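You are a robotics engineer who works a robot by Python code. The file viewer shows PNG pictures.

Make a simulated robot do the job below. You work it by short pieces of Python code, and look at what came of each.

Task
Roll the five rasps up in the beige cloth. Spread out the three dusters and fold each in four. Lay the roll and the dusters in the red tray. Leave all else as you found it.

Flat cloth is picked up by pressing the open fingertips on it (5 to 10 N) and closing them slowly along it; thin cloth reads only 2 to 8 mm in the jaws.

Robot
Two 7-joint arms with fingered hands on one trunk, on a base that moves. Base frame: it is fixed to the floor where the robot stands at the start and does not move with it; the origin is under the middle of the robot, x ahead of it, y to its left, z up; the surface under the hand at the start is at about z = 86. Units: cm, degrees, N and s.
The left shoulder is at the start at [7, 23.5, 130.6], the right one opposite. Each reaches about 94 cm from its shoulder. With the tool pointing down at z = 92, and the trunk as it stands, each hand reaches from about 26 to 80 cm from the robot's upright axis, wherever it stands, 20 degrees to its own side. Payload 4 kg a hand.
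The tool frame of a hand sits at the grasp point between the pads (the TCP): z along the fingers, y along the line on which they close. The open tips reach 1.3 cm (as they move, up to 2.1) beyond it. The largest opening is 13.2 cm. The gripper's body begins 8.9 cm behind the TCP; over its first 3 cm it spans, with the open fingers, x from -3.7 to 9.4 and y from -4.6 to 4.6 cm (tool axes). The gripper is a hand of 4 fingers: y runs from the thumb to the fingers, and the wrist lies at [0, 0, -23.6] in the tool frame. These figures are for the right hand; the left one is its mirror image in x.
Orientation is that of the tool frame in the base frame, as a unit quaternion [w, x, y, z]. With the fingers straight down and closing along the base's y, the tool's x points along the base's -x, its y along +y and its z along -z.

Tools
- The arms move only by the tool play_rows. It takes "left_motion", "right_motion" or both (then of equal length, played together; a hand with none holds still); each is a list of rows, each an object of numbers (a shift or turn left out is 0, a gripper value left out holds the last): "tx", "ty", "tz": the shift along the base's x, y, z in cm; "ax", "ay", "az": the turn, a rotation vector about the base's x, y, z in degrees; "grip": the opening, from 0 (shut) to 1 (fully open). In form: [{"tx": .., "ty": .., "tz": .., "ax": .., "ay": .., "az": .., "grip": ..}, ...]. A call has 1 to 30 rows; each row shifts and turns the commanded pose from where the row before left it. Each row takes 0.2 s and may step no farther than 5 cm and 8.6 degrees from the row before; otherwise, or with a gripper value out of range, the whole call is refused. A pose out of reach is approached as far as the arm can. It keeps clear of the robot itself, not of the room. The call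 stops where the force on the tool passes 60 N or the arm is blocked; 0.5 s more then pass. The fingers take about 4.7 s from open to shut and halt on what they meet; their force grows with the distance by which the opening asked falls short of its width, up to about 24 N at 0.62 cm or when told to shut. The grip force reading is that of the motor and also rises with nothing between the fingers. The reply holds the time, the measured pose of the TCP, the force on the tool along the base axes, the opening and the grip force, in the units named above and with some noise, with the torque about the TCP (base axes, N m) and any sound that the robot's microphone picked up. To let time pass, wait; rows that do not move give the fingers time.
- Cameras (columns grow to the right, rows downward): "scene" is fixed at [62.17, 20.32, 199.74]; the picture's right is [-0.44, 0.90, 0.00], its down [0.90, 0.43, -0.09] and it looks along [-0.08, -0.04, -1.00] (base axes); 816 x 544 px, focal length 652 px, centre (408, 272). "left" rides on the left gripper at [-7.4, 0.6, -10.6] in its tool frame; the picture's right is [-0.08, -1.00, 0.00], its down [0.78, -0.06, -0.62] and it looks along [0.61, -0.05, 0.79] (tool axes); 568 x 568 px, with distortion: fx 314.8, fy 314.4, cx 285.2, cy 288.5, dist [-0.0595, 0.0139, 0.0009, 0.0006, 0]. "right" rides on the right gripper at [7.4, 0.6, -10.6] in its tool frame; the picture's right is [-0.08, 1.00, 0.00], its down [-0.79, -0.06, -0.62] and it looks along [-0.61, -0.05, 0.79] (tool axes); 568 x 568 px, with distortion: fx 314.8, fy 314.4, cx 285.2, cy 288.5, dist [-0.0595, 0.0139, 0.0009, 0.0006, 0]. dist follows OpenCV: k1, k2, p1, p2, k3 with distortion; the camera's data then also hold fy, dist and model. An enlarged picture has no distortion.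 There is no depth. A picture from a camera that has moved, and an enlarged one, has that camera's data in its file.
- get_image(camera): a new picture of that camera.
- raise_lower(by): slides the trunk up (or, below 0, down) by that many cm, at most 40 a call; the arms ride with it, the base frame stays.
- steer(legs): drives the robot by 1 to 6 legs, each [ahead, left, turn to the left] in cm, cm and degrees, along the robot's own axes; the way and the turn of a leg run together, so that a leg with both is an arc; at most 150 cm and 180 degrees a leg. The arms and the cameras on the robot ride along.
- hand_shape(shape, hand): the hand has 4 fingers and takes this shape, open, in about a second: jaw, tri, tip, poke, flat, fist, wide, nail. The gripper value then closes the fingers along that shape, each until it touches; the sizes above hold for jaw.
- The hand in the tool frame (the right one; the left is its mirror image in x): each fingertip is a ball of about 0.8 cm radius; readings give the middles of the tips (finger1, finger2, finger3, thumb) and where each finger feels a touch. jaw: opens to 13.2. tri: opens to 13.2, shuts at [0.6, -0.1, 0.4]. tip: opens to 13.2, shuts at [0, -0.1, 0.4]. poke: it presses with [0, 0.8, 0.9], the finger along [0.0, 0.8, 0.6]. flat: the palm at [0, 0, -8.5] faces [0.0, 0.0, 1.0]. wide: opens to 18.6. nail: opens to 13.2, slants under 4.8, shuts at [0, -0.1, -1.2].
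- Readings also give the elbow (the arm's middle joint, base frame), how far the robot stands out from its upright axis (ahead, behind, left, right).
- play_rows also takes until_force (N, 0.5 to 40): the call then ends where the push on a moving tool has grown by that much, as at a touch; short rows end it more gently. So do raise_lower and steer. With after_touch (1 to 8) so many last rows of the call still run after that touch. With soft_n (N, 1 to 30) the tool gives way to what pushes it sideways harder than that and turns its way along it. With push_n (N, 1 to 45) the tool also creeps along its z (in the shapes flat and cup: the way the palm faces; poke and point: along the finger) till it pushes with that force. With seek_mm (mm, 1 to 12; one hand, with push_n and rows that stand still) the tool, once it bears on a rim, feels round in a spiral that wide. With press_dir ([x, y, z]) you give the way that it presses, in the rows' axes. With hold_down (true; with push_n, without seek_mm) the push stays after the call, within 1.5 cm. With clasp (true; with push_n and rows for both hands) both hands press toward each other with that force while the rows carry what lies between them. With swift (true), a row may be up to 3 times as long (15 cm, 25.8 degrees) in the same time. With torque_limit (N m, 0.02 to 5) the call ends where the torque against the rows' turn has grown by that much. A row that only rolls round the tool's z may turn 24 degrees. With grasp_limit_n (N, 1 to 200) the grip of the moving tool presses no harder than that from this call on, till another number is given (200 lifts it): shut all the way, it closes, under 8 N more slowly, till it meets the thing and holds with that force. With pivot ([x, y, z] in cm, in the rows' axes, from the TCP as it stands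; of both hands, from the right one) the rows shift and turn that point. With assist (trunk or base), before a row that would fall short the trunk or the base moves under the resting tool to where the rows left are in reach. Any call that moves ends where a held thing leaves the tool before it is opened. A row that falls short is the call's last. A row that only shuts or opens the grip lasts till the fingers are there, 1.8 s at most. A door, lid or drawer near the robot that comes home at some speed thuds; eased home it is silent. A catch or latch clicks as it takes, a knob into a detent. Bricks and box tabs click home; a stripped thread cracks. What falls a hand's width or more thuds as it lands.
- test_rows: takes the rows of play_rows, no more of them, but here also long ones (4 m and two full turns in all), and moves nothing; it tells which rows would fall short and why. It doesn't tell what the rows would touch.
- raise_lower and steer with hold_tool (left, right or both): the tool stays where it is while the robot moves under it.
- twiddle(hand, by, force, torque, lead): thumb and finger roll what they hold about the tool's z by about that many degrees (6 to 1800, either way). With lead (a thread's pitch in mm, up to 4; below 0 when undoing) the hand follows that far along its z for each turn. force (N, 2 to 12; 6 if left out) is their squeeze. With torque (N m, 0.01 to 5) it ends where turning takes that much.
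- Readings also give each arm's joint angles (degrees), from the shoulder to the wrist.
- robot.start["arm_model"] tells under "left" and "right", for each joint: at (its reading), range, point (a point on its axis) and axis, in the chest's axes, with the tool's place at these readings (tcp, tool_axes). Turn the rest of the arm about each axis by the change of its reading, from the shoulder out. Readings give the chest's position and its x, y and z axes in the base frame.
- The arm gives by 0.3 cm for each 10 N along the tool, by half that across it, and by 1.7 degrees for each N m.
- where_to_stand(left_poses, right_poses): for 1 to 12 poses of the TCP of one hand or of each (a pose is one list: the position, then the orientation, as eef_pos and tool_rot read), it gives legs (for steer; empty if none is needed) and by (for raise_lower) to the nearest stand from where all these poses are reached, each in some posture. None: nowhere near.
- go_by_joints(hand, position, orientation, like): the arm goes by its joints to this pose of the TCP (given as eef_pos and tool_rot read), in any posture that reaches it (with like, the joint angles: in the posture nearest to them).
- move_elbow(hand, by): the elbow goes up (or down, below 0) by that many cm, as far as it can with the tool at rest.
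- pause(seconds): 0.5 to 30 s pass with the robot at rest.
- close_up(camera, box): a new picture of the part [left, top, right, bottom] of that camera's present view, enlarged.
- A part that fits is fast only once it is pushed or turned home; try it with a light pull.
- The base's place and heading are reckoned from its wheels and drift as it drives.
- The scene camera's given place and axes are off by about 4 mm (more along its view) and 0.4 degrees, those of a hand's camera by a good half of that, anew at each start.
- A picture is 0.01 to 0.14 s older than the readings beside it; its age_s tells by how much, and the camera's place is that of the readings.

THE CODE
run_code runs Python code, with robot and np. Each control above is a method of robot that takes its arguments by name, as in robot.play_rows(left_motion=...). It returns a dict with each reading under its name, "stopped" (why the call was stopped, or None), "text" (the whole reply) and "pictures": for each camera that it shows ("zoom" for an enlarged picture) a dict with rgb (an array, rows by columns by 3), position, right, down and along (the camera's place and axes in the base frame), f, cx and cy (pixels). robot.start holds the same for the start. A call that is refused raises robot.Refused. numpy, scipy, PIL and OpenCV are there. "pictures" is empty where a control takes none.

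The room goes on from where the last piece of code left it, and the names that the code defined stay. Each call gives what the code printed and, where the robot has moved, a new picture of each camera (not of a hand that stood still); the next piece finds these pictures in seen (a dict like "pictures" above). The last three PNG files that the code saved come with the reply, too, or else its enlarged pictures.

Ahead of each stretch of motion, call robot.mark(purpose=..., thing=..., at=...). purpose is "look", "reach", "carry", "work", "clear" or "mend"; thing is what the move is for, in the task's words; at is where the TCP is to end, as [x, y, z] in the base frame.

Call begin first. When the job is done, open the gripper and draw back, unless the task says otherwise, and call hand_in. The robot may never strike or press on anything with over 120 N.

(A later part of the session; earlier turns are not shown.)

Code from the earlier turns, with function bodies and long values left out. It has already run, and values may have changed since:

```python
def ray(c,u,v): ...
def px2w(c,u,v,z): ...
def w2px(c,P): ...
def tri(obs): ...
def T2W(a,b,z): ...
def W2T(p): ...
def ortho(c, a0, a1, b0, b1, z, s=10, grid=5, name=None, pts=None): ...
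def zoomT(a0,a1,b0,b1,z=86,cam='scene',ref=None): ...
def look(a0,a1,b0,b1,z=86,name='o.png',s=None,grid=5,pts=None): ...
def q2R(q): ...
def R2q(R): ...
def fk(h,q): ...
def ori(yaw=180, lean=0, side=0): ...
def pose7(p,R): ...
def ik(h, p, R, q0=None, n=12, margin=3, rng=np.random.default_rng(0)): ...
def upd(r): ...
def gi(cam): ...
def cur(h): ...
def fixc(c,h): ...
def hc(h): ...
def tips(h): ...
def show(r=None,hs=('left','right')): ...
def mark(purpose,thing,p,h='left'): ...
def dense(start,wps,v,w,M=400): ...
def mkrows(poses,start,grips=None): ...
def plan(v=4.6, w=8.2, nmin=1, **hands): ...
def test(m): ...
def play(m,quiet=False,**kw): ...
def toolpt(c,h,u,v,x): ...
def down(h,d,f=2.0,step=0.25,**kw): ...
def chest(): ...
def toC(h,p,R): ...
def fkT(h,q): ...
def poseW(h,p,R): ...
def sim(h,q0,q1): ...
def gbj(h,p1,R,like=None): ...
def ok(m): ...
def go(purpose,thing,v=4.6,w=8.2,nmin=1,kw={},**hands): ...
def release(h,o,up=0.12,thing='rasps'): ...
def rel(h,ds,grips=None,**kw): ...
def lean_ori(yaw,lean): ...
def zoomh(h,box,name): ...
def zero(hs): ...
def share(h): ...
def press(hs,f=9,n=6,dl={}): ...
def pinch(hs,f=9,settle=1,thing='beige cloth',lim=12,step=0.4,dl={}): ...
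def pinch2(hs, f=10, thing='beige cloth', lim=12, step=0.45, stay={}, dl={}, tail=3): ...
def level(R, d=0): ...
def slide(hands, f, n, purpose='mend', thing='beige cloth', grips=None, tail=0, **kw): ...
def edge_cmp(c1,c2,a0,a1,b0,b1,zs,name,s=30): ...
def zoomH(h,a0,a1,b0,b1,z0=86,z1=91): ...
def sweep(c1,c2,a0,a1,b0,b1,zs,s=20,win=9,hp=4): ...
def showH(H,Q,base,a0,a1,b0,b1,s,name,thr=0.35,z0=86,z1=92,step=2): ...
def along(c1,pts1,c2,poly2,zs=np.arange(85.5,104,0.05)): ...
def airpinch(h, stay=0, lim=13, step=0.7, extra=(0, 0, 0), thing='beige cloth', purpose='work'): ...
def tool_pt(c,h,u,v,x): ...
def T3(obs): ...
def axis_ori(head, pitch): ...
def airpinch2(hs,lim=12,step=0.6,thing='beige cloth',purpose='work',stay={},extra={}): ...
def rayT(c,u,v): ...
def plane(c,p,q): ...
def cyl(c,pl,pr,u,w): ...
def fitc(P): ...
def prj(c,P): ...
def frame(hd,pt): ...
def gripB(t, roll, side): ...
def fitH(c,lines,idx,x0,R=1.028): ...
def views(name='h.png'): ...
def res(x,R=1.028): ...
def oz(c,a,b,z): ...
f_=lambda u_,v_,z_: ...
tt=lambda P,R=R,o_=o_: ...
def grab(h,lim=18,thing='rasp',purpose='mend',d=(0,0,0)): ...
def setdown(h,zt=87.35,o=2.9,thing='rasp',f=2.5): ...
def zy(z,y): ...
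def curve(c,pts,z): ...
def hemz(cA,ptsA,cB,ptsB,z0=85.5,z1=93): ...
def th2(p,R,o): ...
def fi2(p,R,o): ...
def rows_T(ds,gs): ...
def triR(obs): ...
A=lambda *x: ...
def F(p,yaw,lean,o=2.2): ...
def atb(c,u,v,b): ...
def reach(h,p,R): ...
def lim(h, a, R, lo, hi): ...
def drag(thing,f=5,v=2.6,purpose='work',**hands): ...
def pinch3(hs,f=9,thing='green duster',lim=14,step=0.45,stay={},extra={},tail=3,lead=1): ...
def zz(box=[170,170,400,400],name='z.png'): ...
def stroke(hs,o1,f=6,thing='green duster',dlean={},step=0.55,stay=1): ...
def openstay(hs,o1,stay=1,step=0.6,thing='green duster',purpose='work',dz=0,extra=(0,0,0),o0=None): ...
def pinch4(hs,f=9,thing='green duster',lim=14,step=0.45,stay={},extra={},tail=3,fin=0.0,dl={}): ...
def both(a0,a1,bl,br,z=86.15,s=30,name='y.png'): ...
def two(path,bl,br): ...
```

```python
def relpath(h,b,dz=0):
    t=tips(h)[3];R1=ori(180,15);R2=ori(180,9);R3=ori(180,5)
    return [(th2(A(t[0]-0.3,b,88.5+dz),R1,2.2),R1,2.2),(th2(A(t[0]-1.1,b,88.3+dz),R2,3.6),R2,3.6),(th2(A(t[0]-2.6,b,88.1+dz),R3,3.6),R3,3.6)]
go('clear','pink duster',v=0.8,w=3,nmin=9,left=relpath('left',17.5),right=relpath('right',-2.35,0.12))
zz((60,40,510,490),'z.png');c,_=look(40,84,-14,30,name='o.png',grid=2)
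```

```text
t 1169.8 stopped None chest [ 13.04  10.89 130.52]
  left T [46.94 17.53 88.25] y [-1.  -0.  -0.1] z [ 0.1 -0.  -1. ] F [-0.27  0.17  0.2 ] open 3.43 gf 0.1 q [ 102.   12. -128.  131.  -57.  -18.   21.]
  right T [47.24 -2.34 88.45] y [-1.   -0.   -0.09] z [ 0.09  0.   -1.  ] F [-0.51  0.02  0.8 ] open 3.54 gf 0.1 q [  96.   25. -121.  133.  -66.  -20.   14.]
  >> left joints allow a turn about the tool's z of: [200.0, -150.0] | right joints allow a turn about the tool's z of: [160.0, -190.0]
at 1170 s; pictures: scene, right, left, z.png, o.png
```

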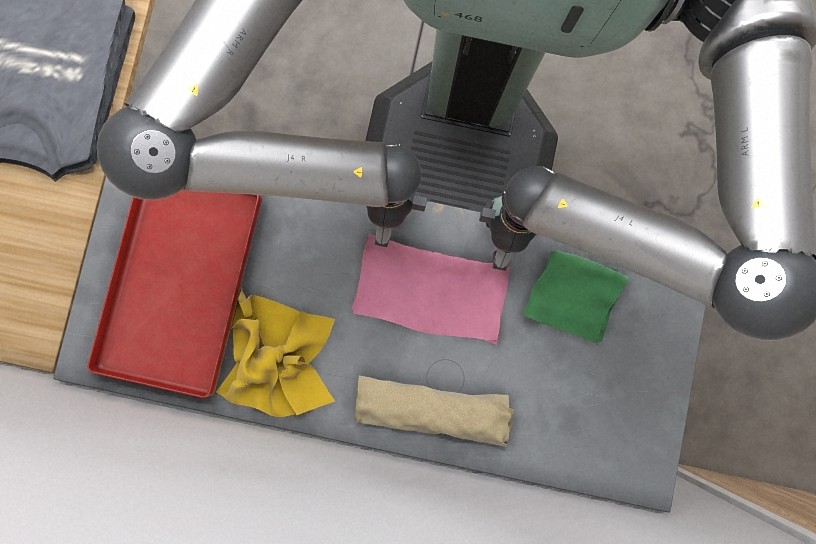

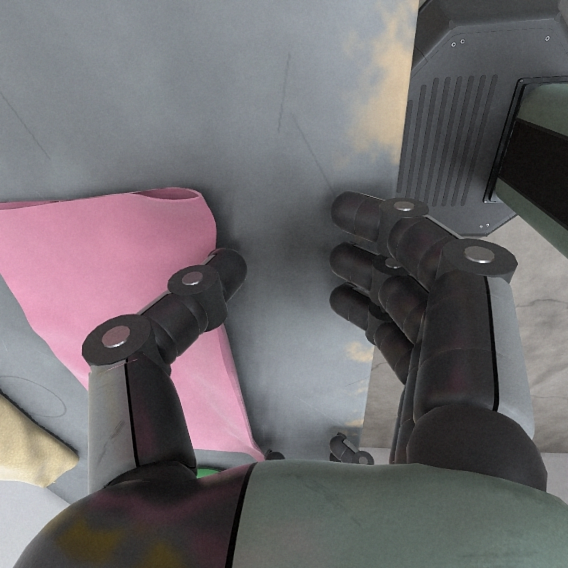

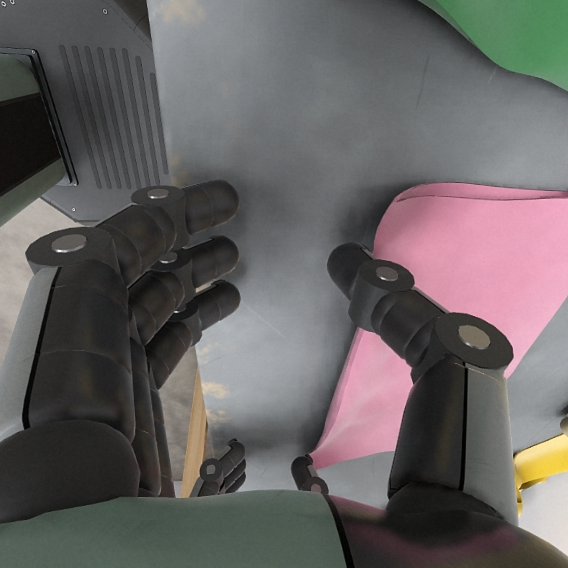

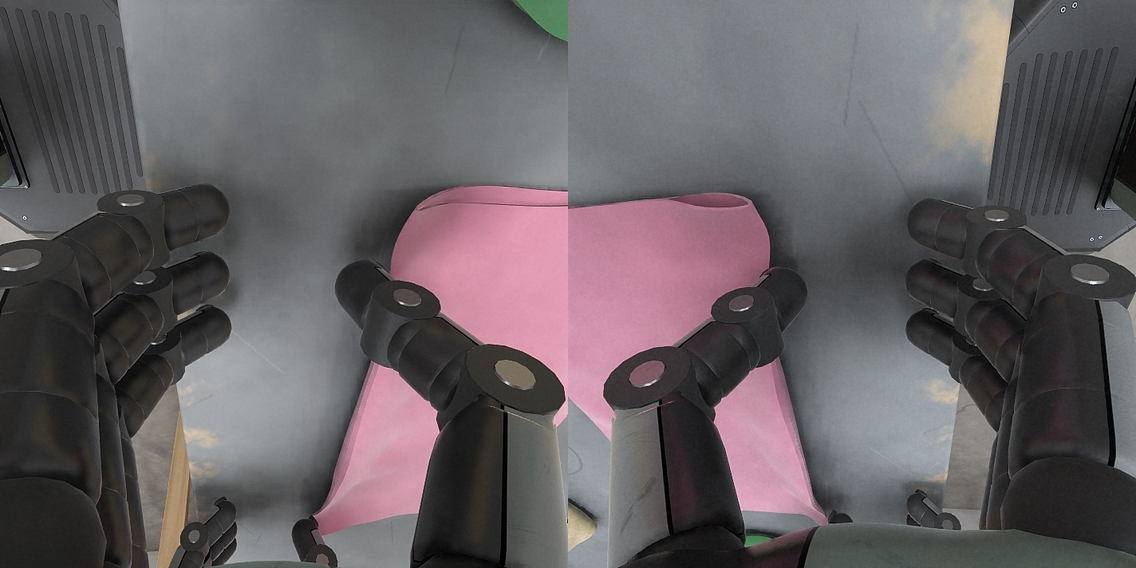

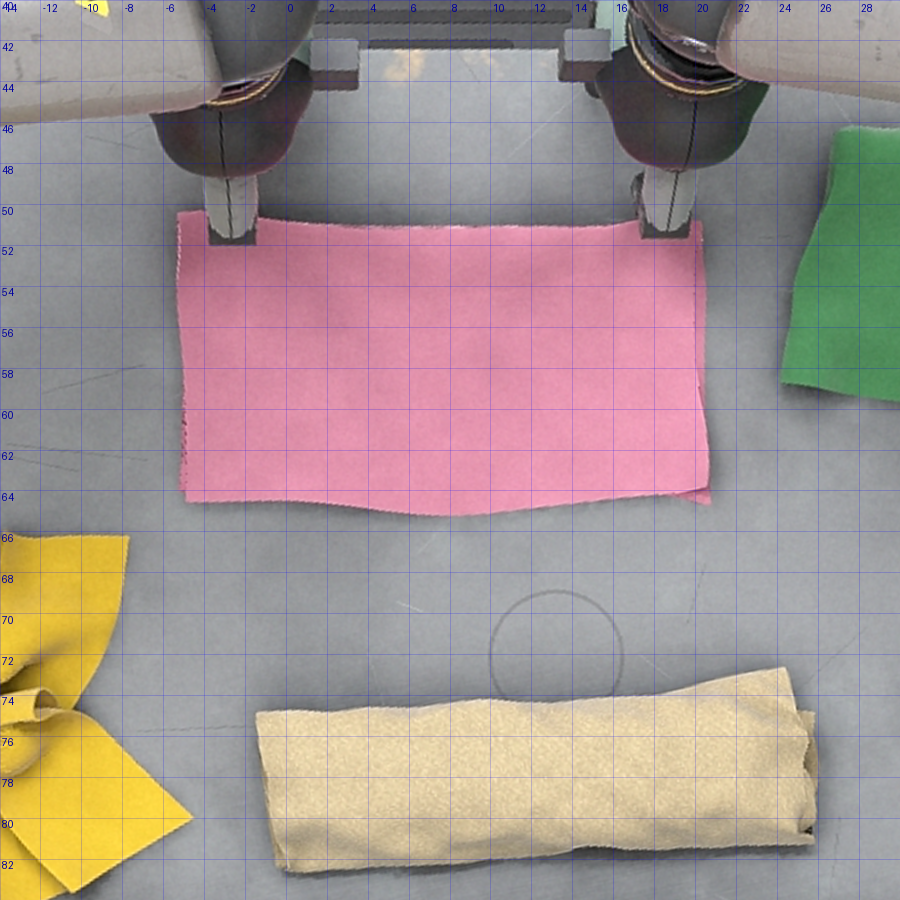

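```python
pl=cur('left')[0];pr=cur('right')[0]
go('reach','pink duster',left=[(pl+A(0,0,2.5),ori(175,3),4.8),(A(53,12,93),ori(130,0),4.8),(A(58.0,7.6,90.0),ori(90,0,0.0),4.8)],
   right=[(pr+A(0,-0.5,3),ori(180,3),None),(A(52,-14,95),ori(180,0),None),(A(56,-24,98),ori(180),1.8)])
l_=hc('left');ortho(l_,48,68,-10,26,86.3,s=28,grid=2,name='y.png',pts=[t[:2] for t in tips('left')]);print(tips('left'))
c,_=look(44,72,-10,26,name='o.png',grid=2)
```

```text
t 1173.7 stopped None chest [ 13.07  10.73 130.5 ]
  left T [57.95  7.51 90.  ] y [-0.    1.    0.01] z [ 0.01  0.01 -1.  ] F [-0.46  0.21  0.4 ] open 4.62 gf 0.0 q [ 108.   -3. -130.  102.  -48.   10.  -78.]
  right T [ 56.01 -24.04  97.94] y [-1.  0. -0.] z [ 0. -0. -1.] F [-0.22 -0.05  0.9 ] open 1.77 gf 0.1 q [ 115.   63. -123.  122.  -76.    4.  -33.]
  >> left joints allow a turn about the tool's z of: [100.0, -260.0] | right joints allow a turn about the tool's z of: [200.0, -140.0]
[[60.22 10.77 89.47]
 [57.93 10.69 89.51]
 [55.65 10.76 89.39]
 [57.96  4.19 89.63]]
at 1174 s; pictures: scene, right, left, y.png, o.png
```

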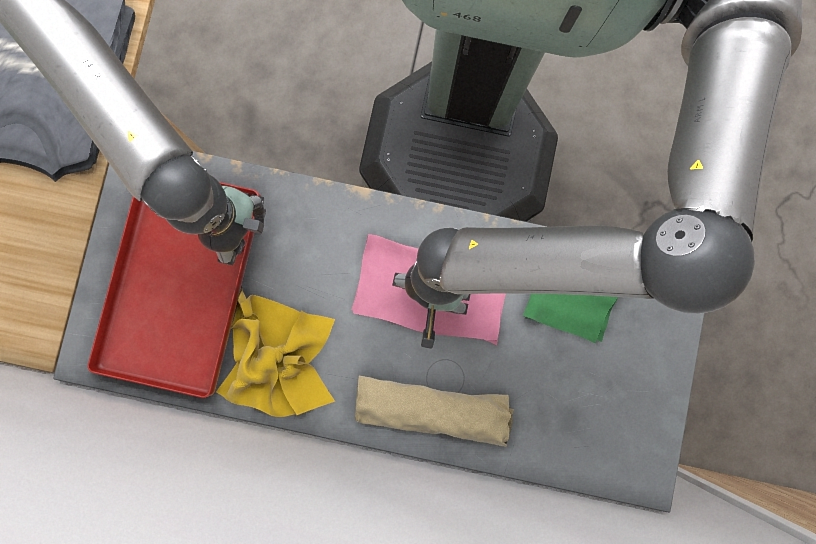

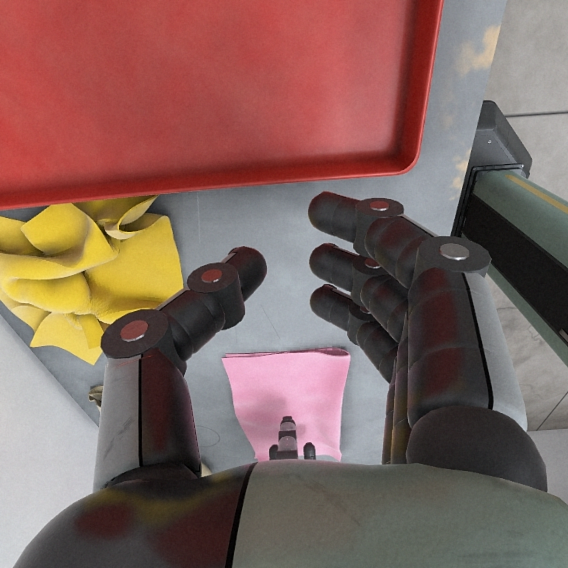

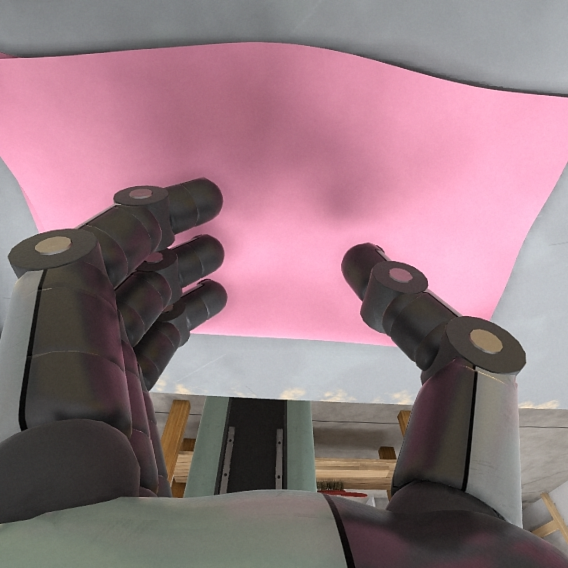

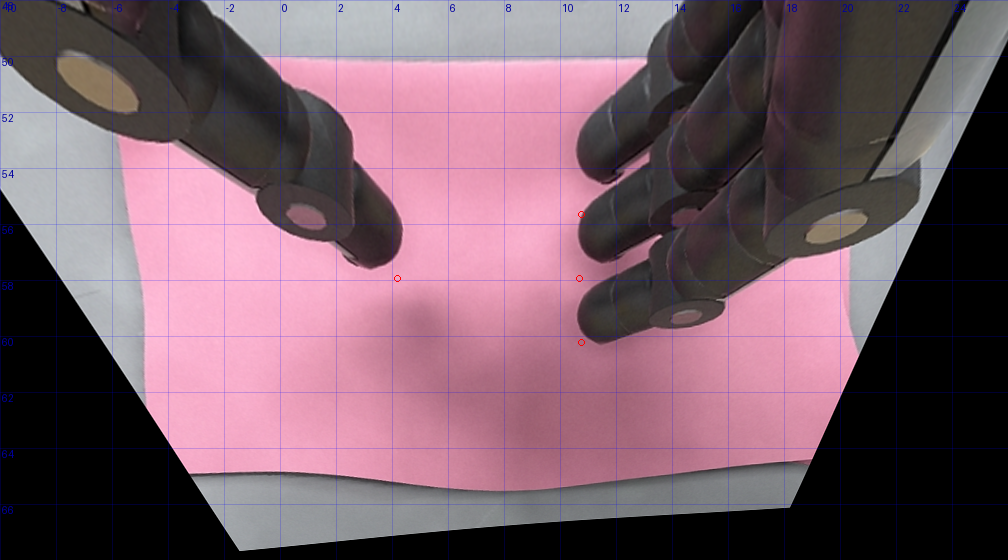

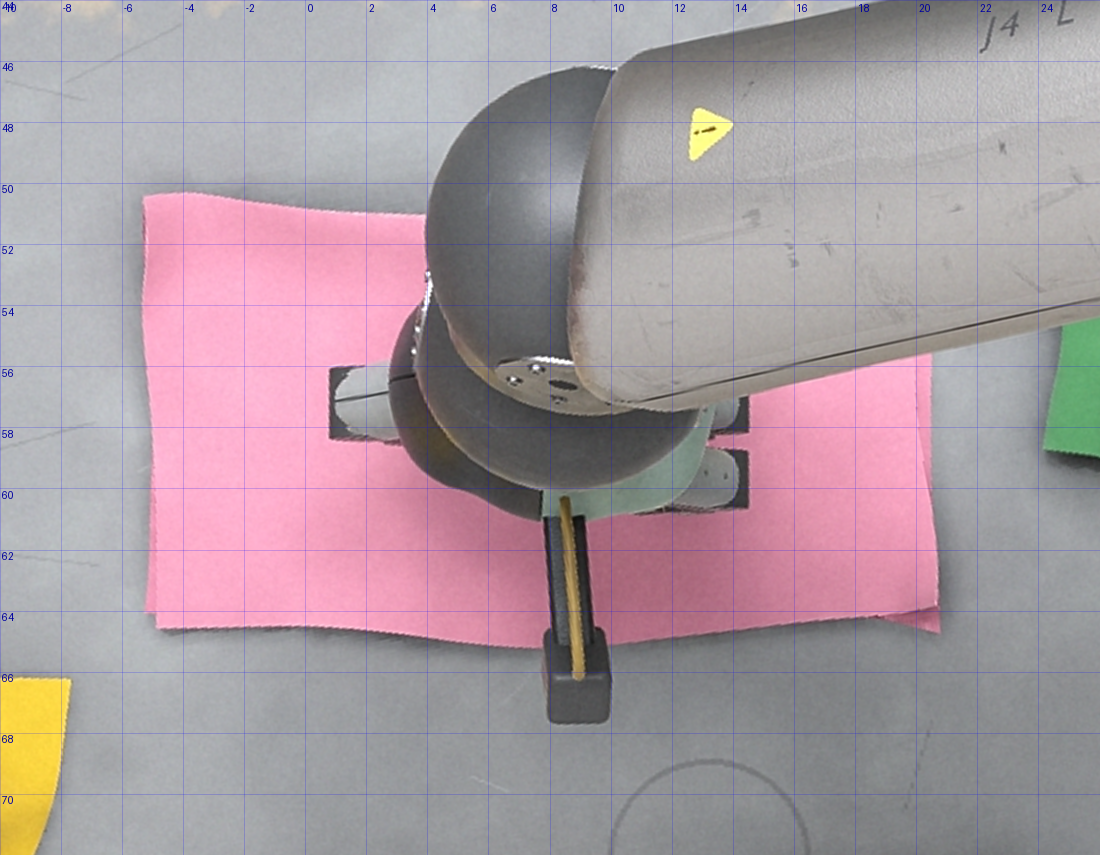

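```python
go('reach','pink duster',v=1.5,left=[(A(58.0,7.65,87.65),ori(90,0,0.6),4.8)])
zero(['left'])
mark('work','pink duster',cur('left')[0],'left')
press(['left'],f=9,n=6)
print(tips('left'))
```

```text
t 1174.5 stopped None chest [ 13.1   10.72 130.5 ]
  left T [58.02  7.73 87.64] y [-0.    1.    0.01] z [-0.01  0.01 -1.  ] F [-0.51 -0.39  0.1 ] open 4.62 gf 0.1 q [ 106.   -3. -131.  100.  -47.    9.  -80.]
  >> left joints allow a turn about the tool's z of: [100.0, -260.0]
left thumb share,F,x (0.53, 7.6, 0.2) z 87.34 tips z [0.57 0.52 0.52 0.34] [0.07, -0.04, 0.01] None
[[60.24 10.95 86.79]
 [57.95 10.87 86.85]
 [55.7  10.89 86.85]
 [57.98  4.37 86.97]]
at 1176 s; pictures: scene, left
```

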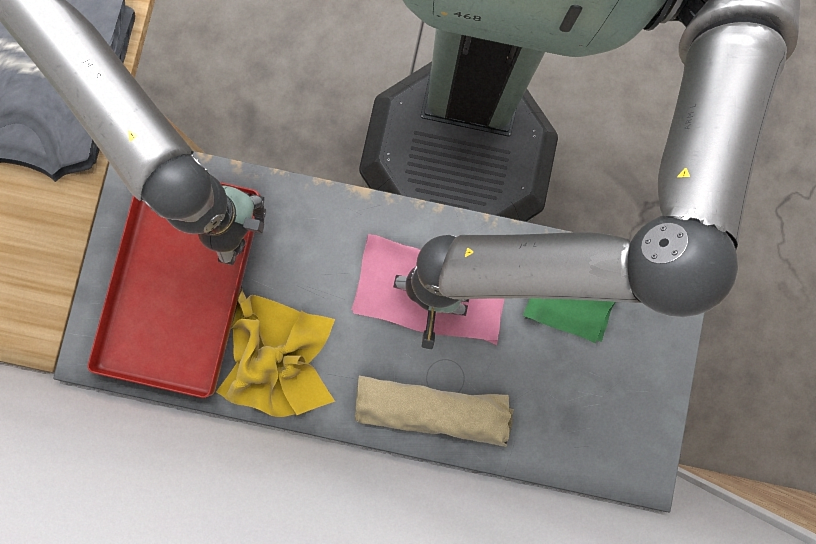

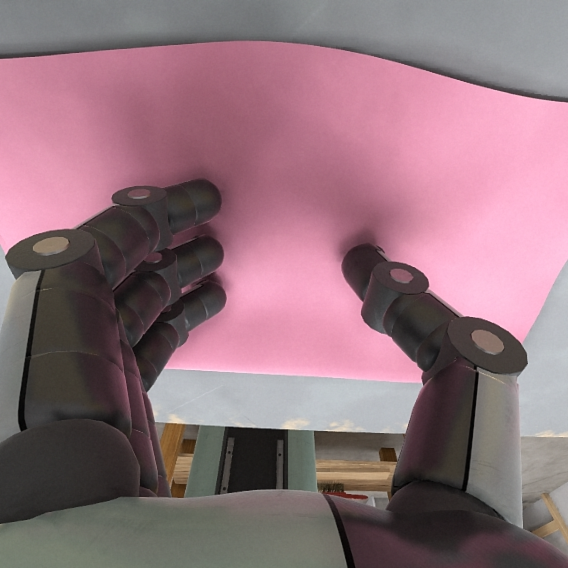

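```python
pinch4(['left'],f=9,thing='pink duster',stay={'left':-1},fin=0.12,lim=11)
print(tips('left'))
lz=zoomh('left',(60,20,510,470),'z.png');look(44,72,-10,26,name='o.png',grid=2)
```

```text
t 1179.1 stopped None chest [ 12.97  10.68 130.49]
  left T [58.06  9.79 87.17] y [0. 1. 0.] z [ 0.  0. -1.] F [-0.62 -1.7  10.6 ] open 1.38 gf 10.9 q [ 106.   -0. -133.  102.  -46.    7.  -82.]
  >> left_mean force: [-0.39, -2.0, 9.27] | right_mean force: [-0.09, -0.23, 0.46] | left joints allow a turn about the tool's z of: [100.0, -270.0]
left [[-2.29, 1.12, 0.25], [0.04, 1.3, 0.38], [2.33, 1.09, 0.26], [0.08, -1.04, 0.03]]
[[60.35 10.9  86.92]
 [58.02 11.09 86.79]
 [55.73 10.88 86.91]
 [57.98  8.75 87.14]]
at 1180 s; pictures: scene, left, z.png, o.png
```

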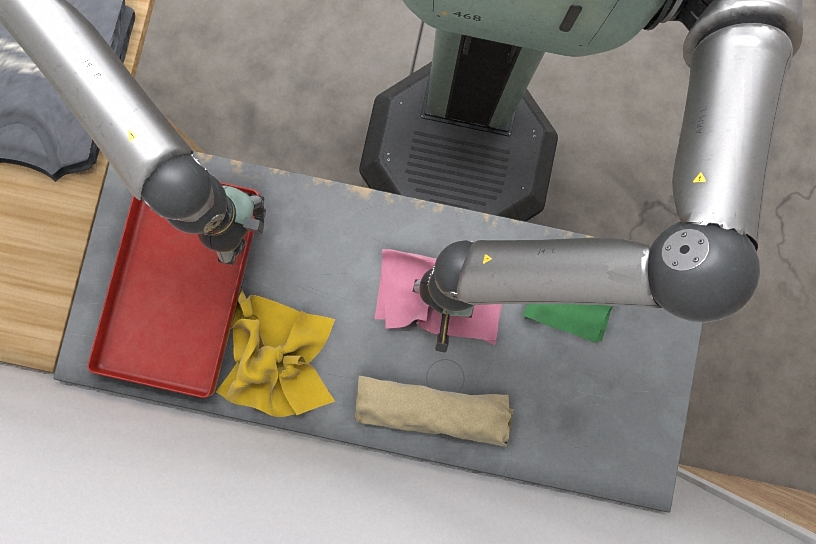

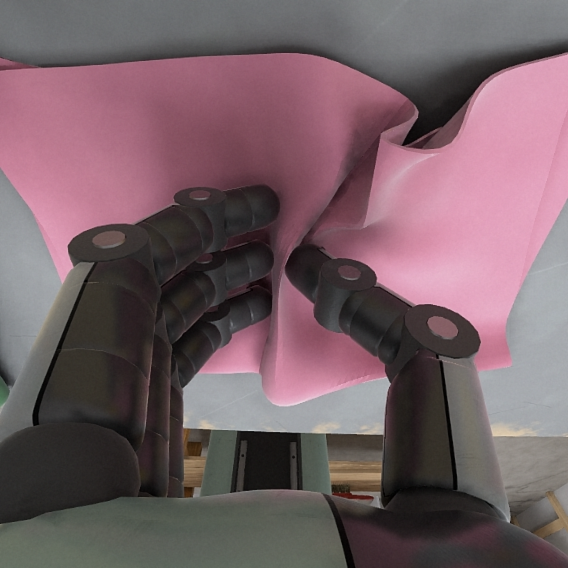

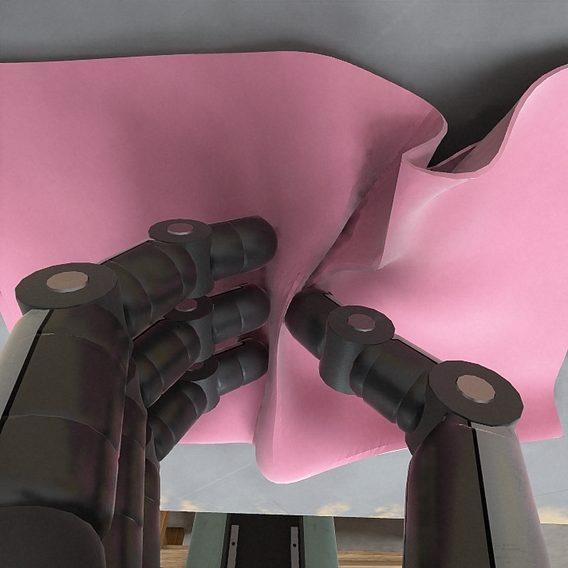

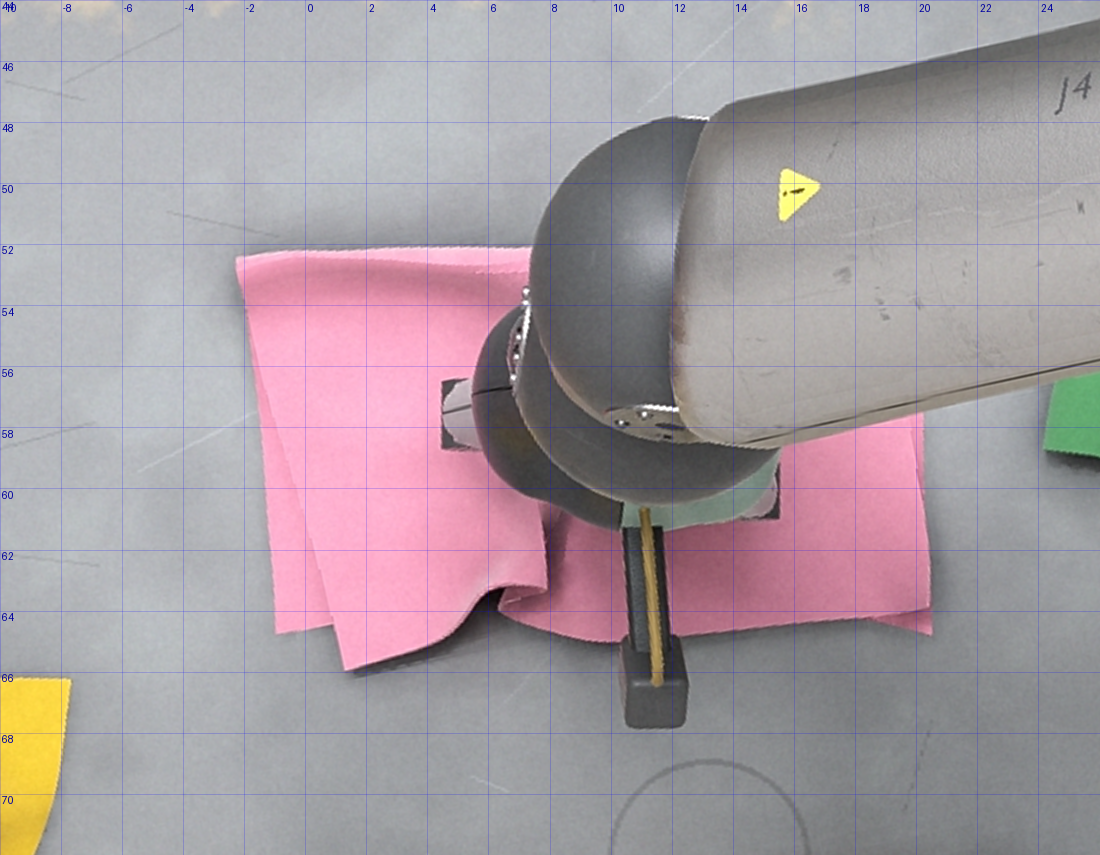

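```python
p=cur('left')[0]
go('work','pink duster',v=1.8,left=[(p+A(0,-0.2,2.0),None,None),(A(61,8.5,95),None,None),(A(65,7.5,101.5),ori(90,0,-12),None)])
print(tips('left'))
lz=zoomh('left',(100,0,500,400),'z.png');look(48,80,-10,26,name='o.png',grid=2);rz=zoomh('right',(160,330,360,500),'y.png')
```

```text
t 1182.5 stopped None chest [ 13.08  10.76 130.41]
  left T [ 65.     7.72 101.17] y [ 0.    0.98 -0.2 ] z [ 0.   -0.2  -0.98] F [-0.75  0.29 -0.2 ] open 0.49 gf 10.7 q [ 115.   12. -121.   99.  -48.   20.  -91.]
  >> left joints allow a turn about the tool's z of: [90.0, -270.0]
[[ 67.33   8.33 100.72]
 [ 65.     8.78 100.35]
 [ 62.64   8.24 100.72]
 [ 65.01   6.97 101.24]]
at 1184 s; pictures: scene, left, z.png, o.png, y.png
```

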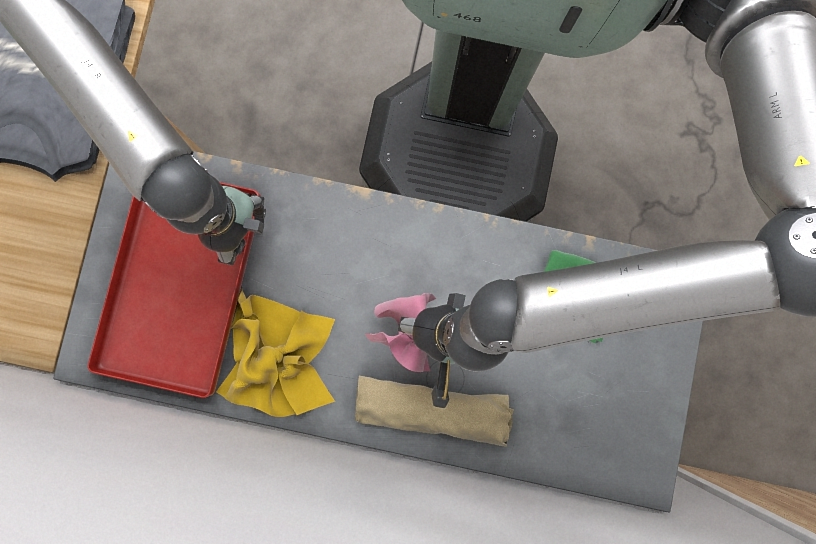

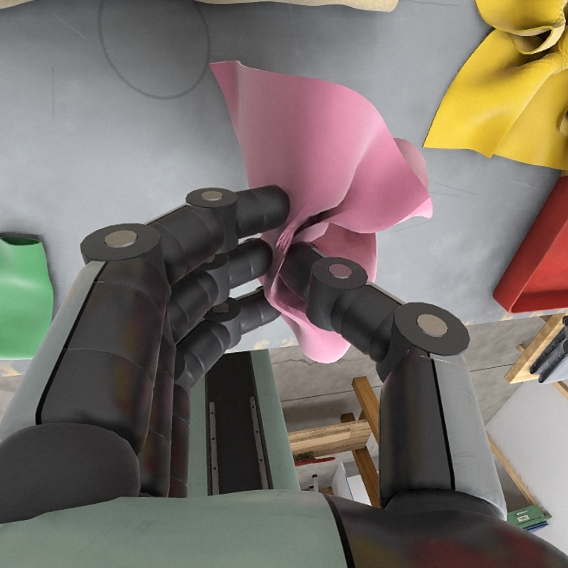

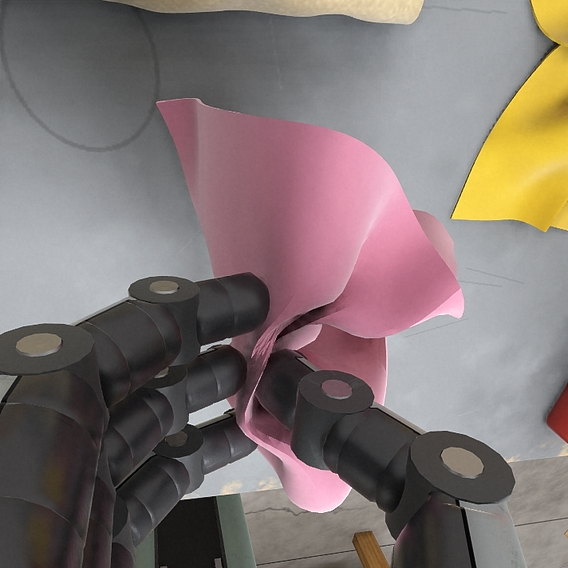

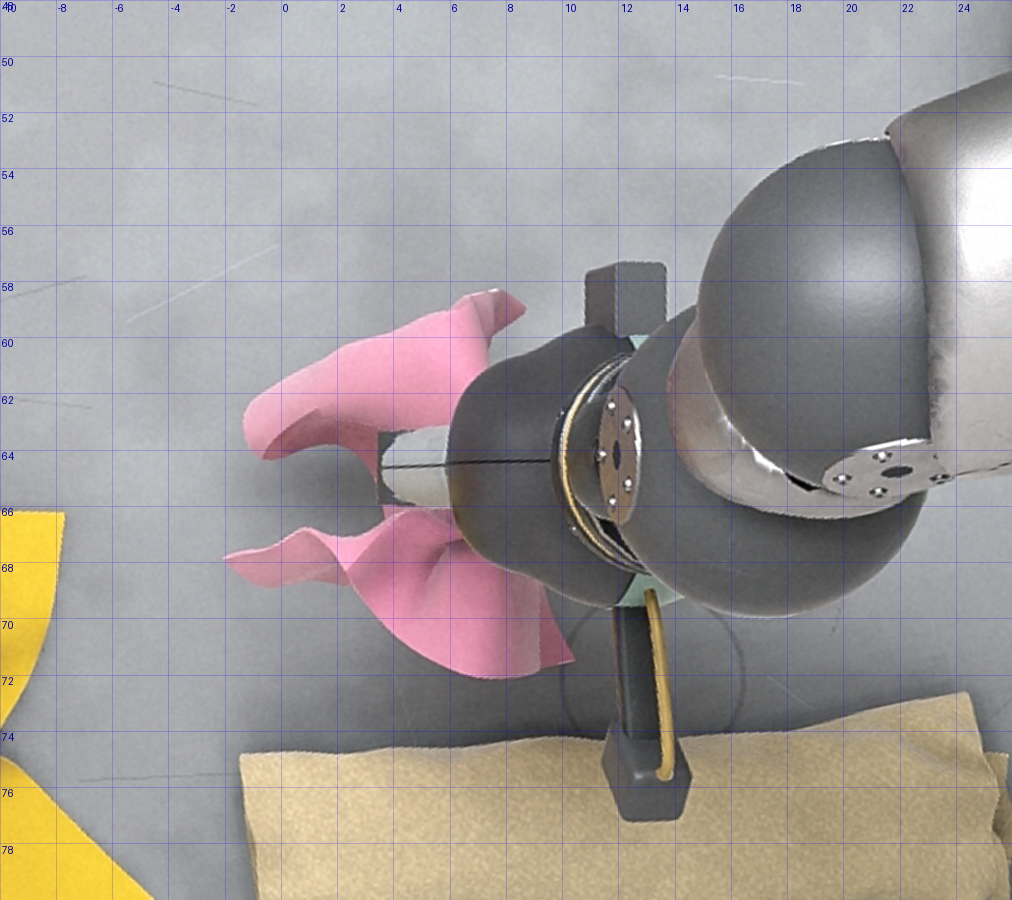

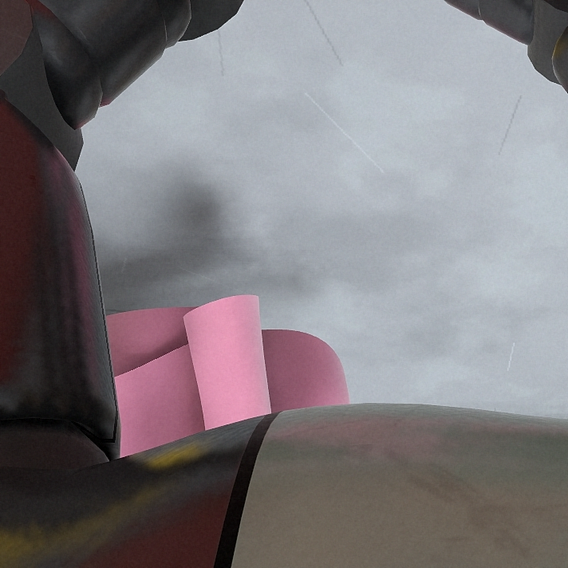

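```python
go('work','pink duster',v=1.8,left=[(A(65,7.2,99.0),ori(90,0,-27),None),(A(65,11.2,95.8),ori(90,0,-28),None),(A(65,14.7,93.1),ori(90,0,-27),None)])
lz=zoomh('left',(100,0,560,460),'z.png');look(48,80,-10,26,name='o.png',grid=2)
```

```text
t 1186.4 stopped None chest [ 13.06  10.79 130.27]
  left T [64.96 14.62 93.04] y [-0.01  0.89 -0.46] z [-0.   -0.46 -0.89] F [-0.58  0.14  0.  ] open 0.49 gf 10.6 q [ 102.   33. -125.  104.  -34.   13. -107.]
  >> left joints allow a turn about the tool's z of: [70.0, -300.0]
at 1187 s; pictures: scene, left, z.png, o.png
```

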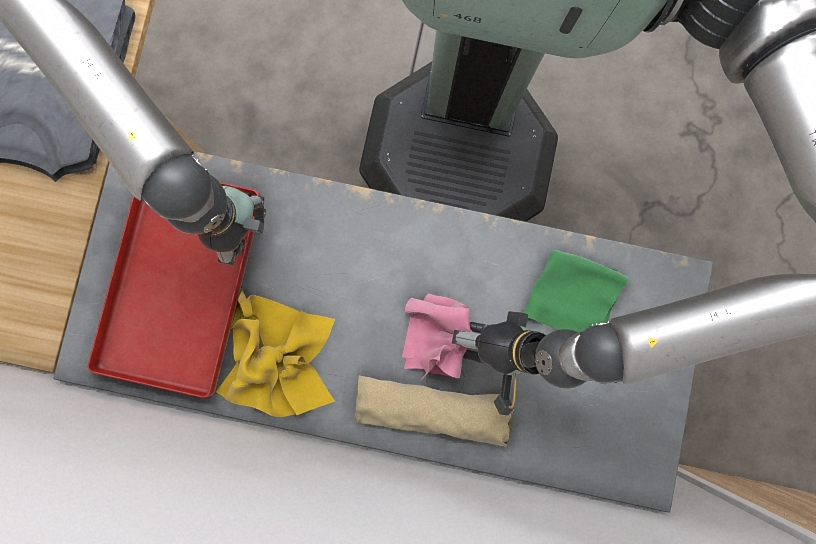

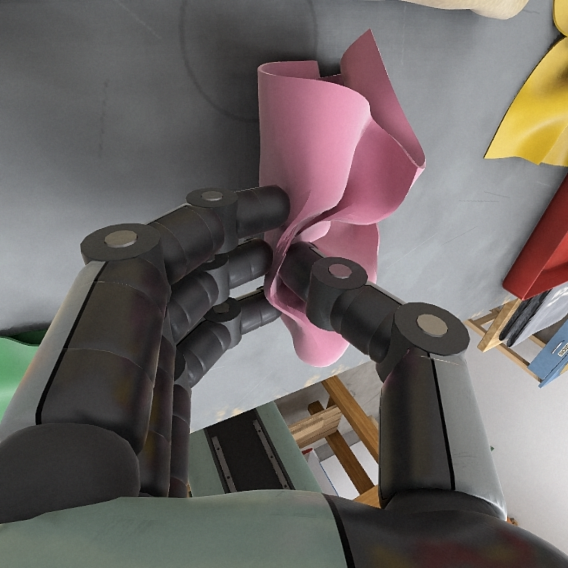

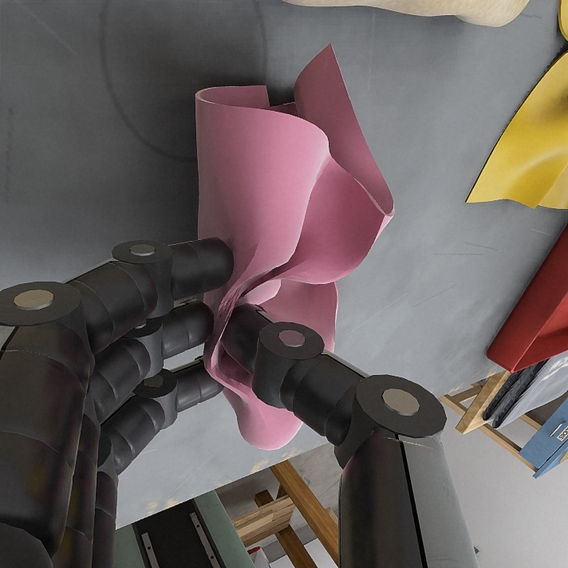

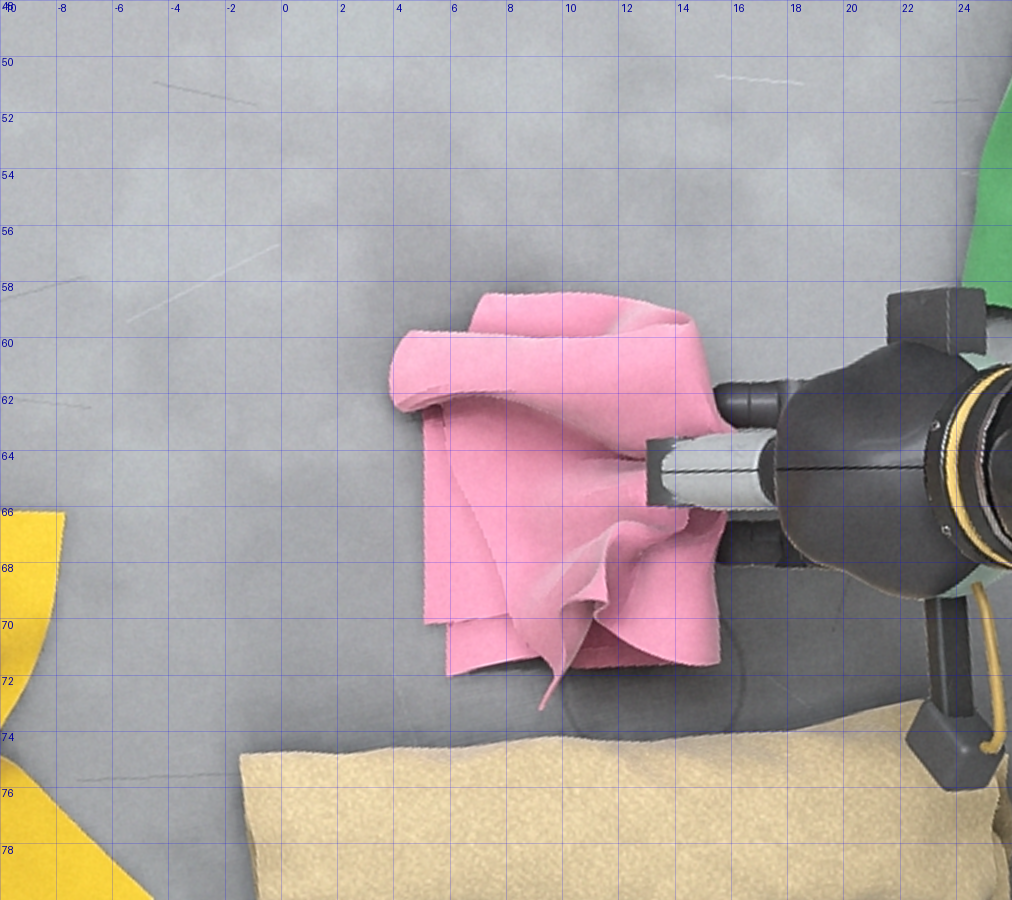

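```python
go('work','pink duster',v=1.6,left=[(A(64.7,18.2,90.3),ori(90,0,-26),None),(A(64.4,21.2,88.35),ori(90,0,-25),None)])
print(tips('left'))
lz=zoomh('left',(100,0,560,460),'z.png');look(48,80,-6,30,name='o.png',grid=2)
```

```text
t 1188.5 stopped None chest [ 13.08  10.84 130.54]
  left T [64.43 21.31 88.34] y [ 0.    0.91 -0.42] z [ 0.   -0.42 -0.91] F [-0.61  0.04  0.2 ] open 0.44 gf 11.0 q [  97.   39. -126.  102.  -36.   10. -118.]
  >> left joints allow a turn about the tool's z of: [60.0, -300.0]
[[66.59 21.7  87.75]
 [64.44 22.17 87.31]
 [62.07 21.73 87.78]
 [64.44 20.59 88.57]]
at 1189 s; pictures: scene, left, z.png, o.png
```

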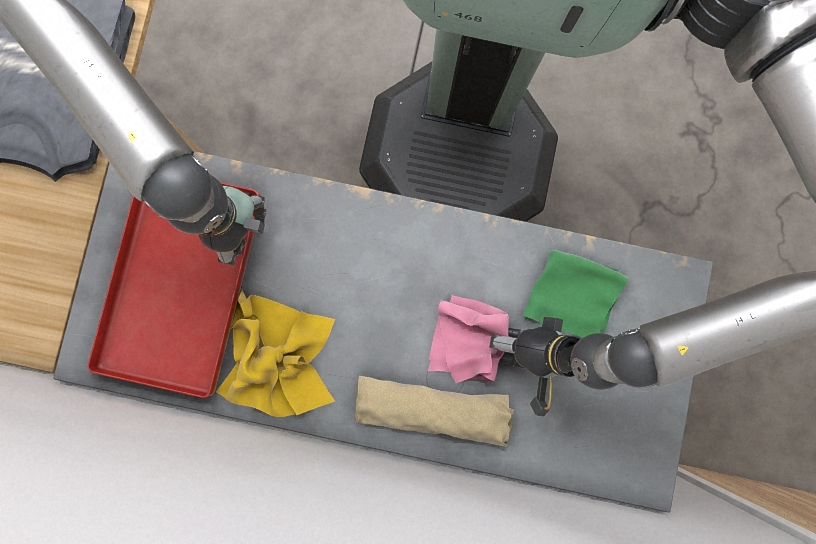

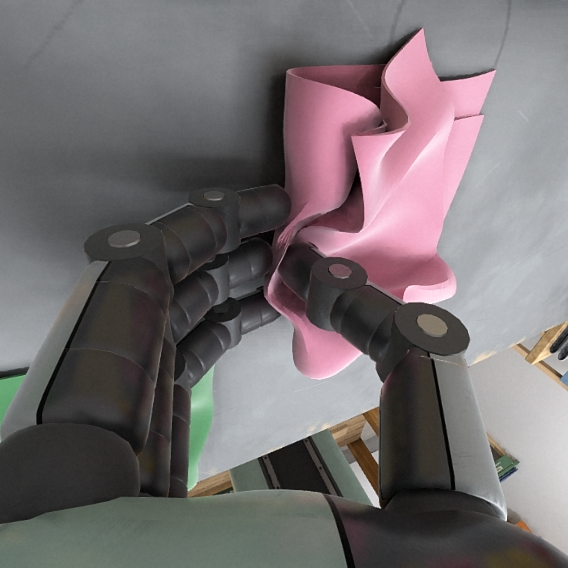

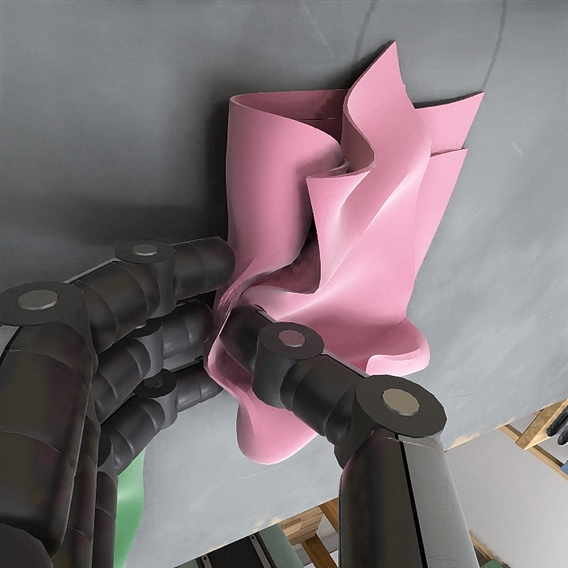

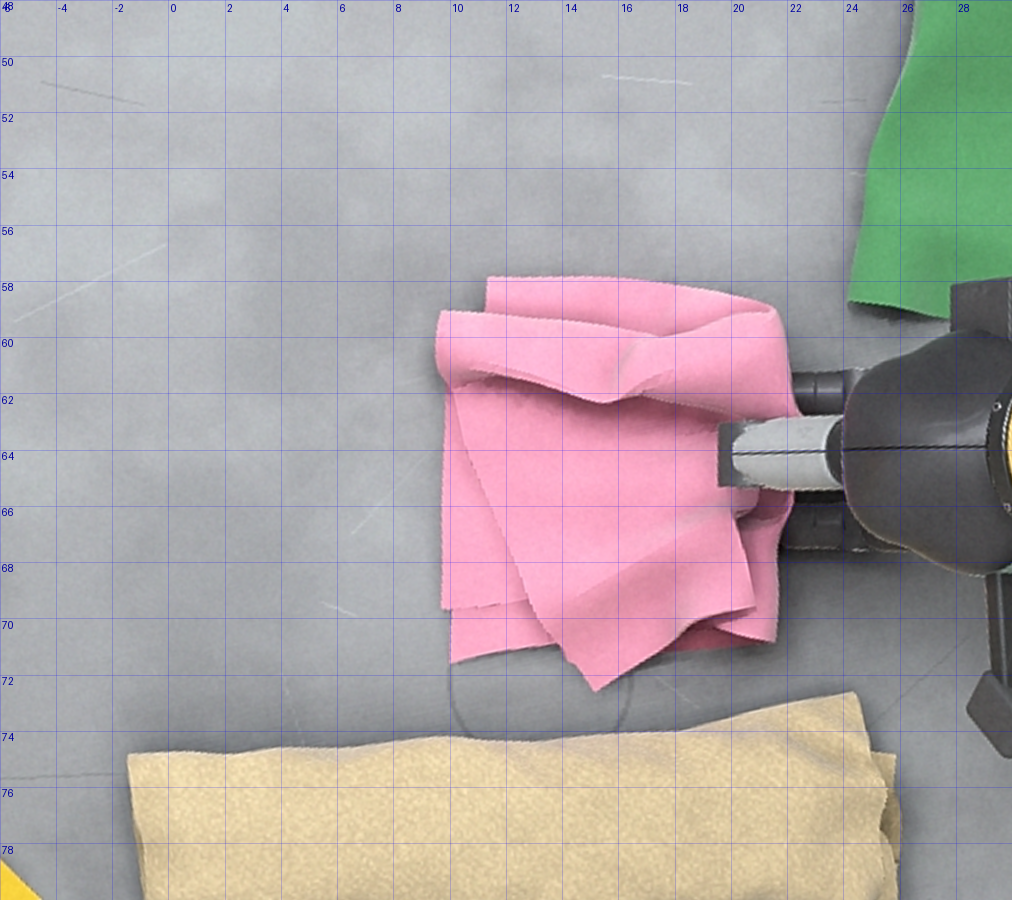

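```python
t=tips('left')[3];R1=ori(90,0,-19);R2=ori(90,0,-11);R3=ori(90,0,-6)
go('clear','pink duster',v=0.8,w=3,nmin=10,left=[(th2(A(t[0],t[1]+0.3,88.7),R1,2.2),R1,2.2),(th2(A(t[0],t[1]+1.3,88.5),R2,3.6),R2,3.6),(th2(A(t[0],t[1]+3.4,88.4),R3,3.6),R3,3.6)])
lz=zoomh('left',(160,0,568,408),'z.png');look(48,80,-6,30,name='o.png',grid=2)
```

```text
t 1191.3 stopped None chest [ 13.09  10.82 130.57]
  left T [64.49 26.69 88.53] y [ 0.    0.99 -0.11] z [-0.   -0.11 -0.99] F [-0.56 -0.17  0.3 ] open 3.54 gf 0.0 q [ 100.   34. -125.  102.  -54.    5. -114.]
  >> left joints allow a turn about the tool's z of: [60.0, -290.0]
at 1192 s; pictures: scene, left, z.png, o.png
```

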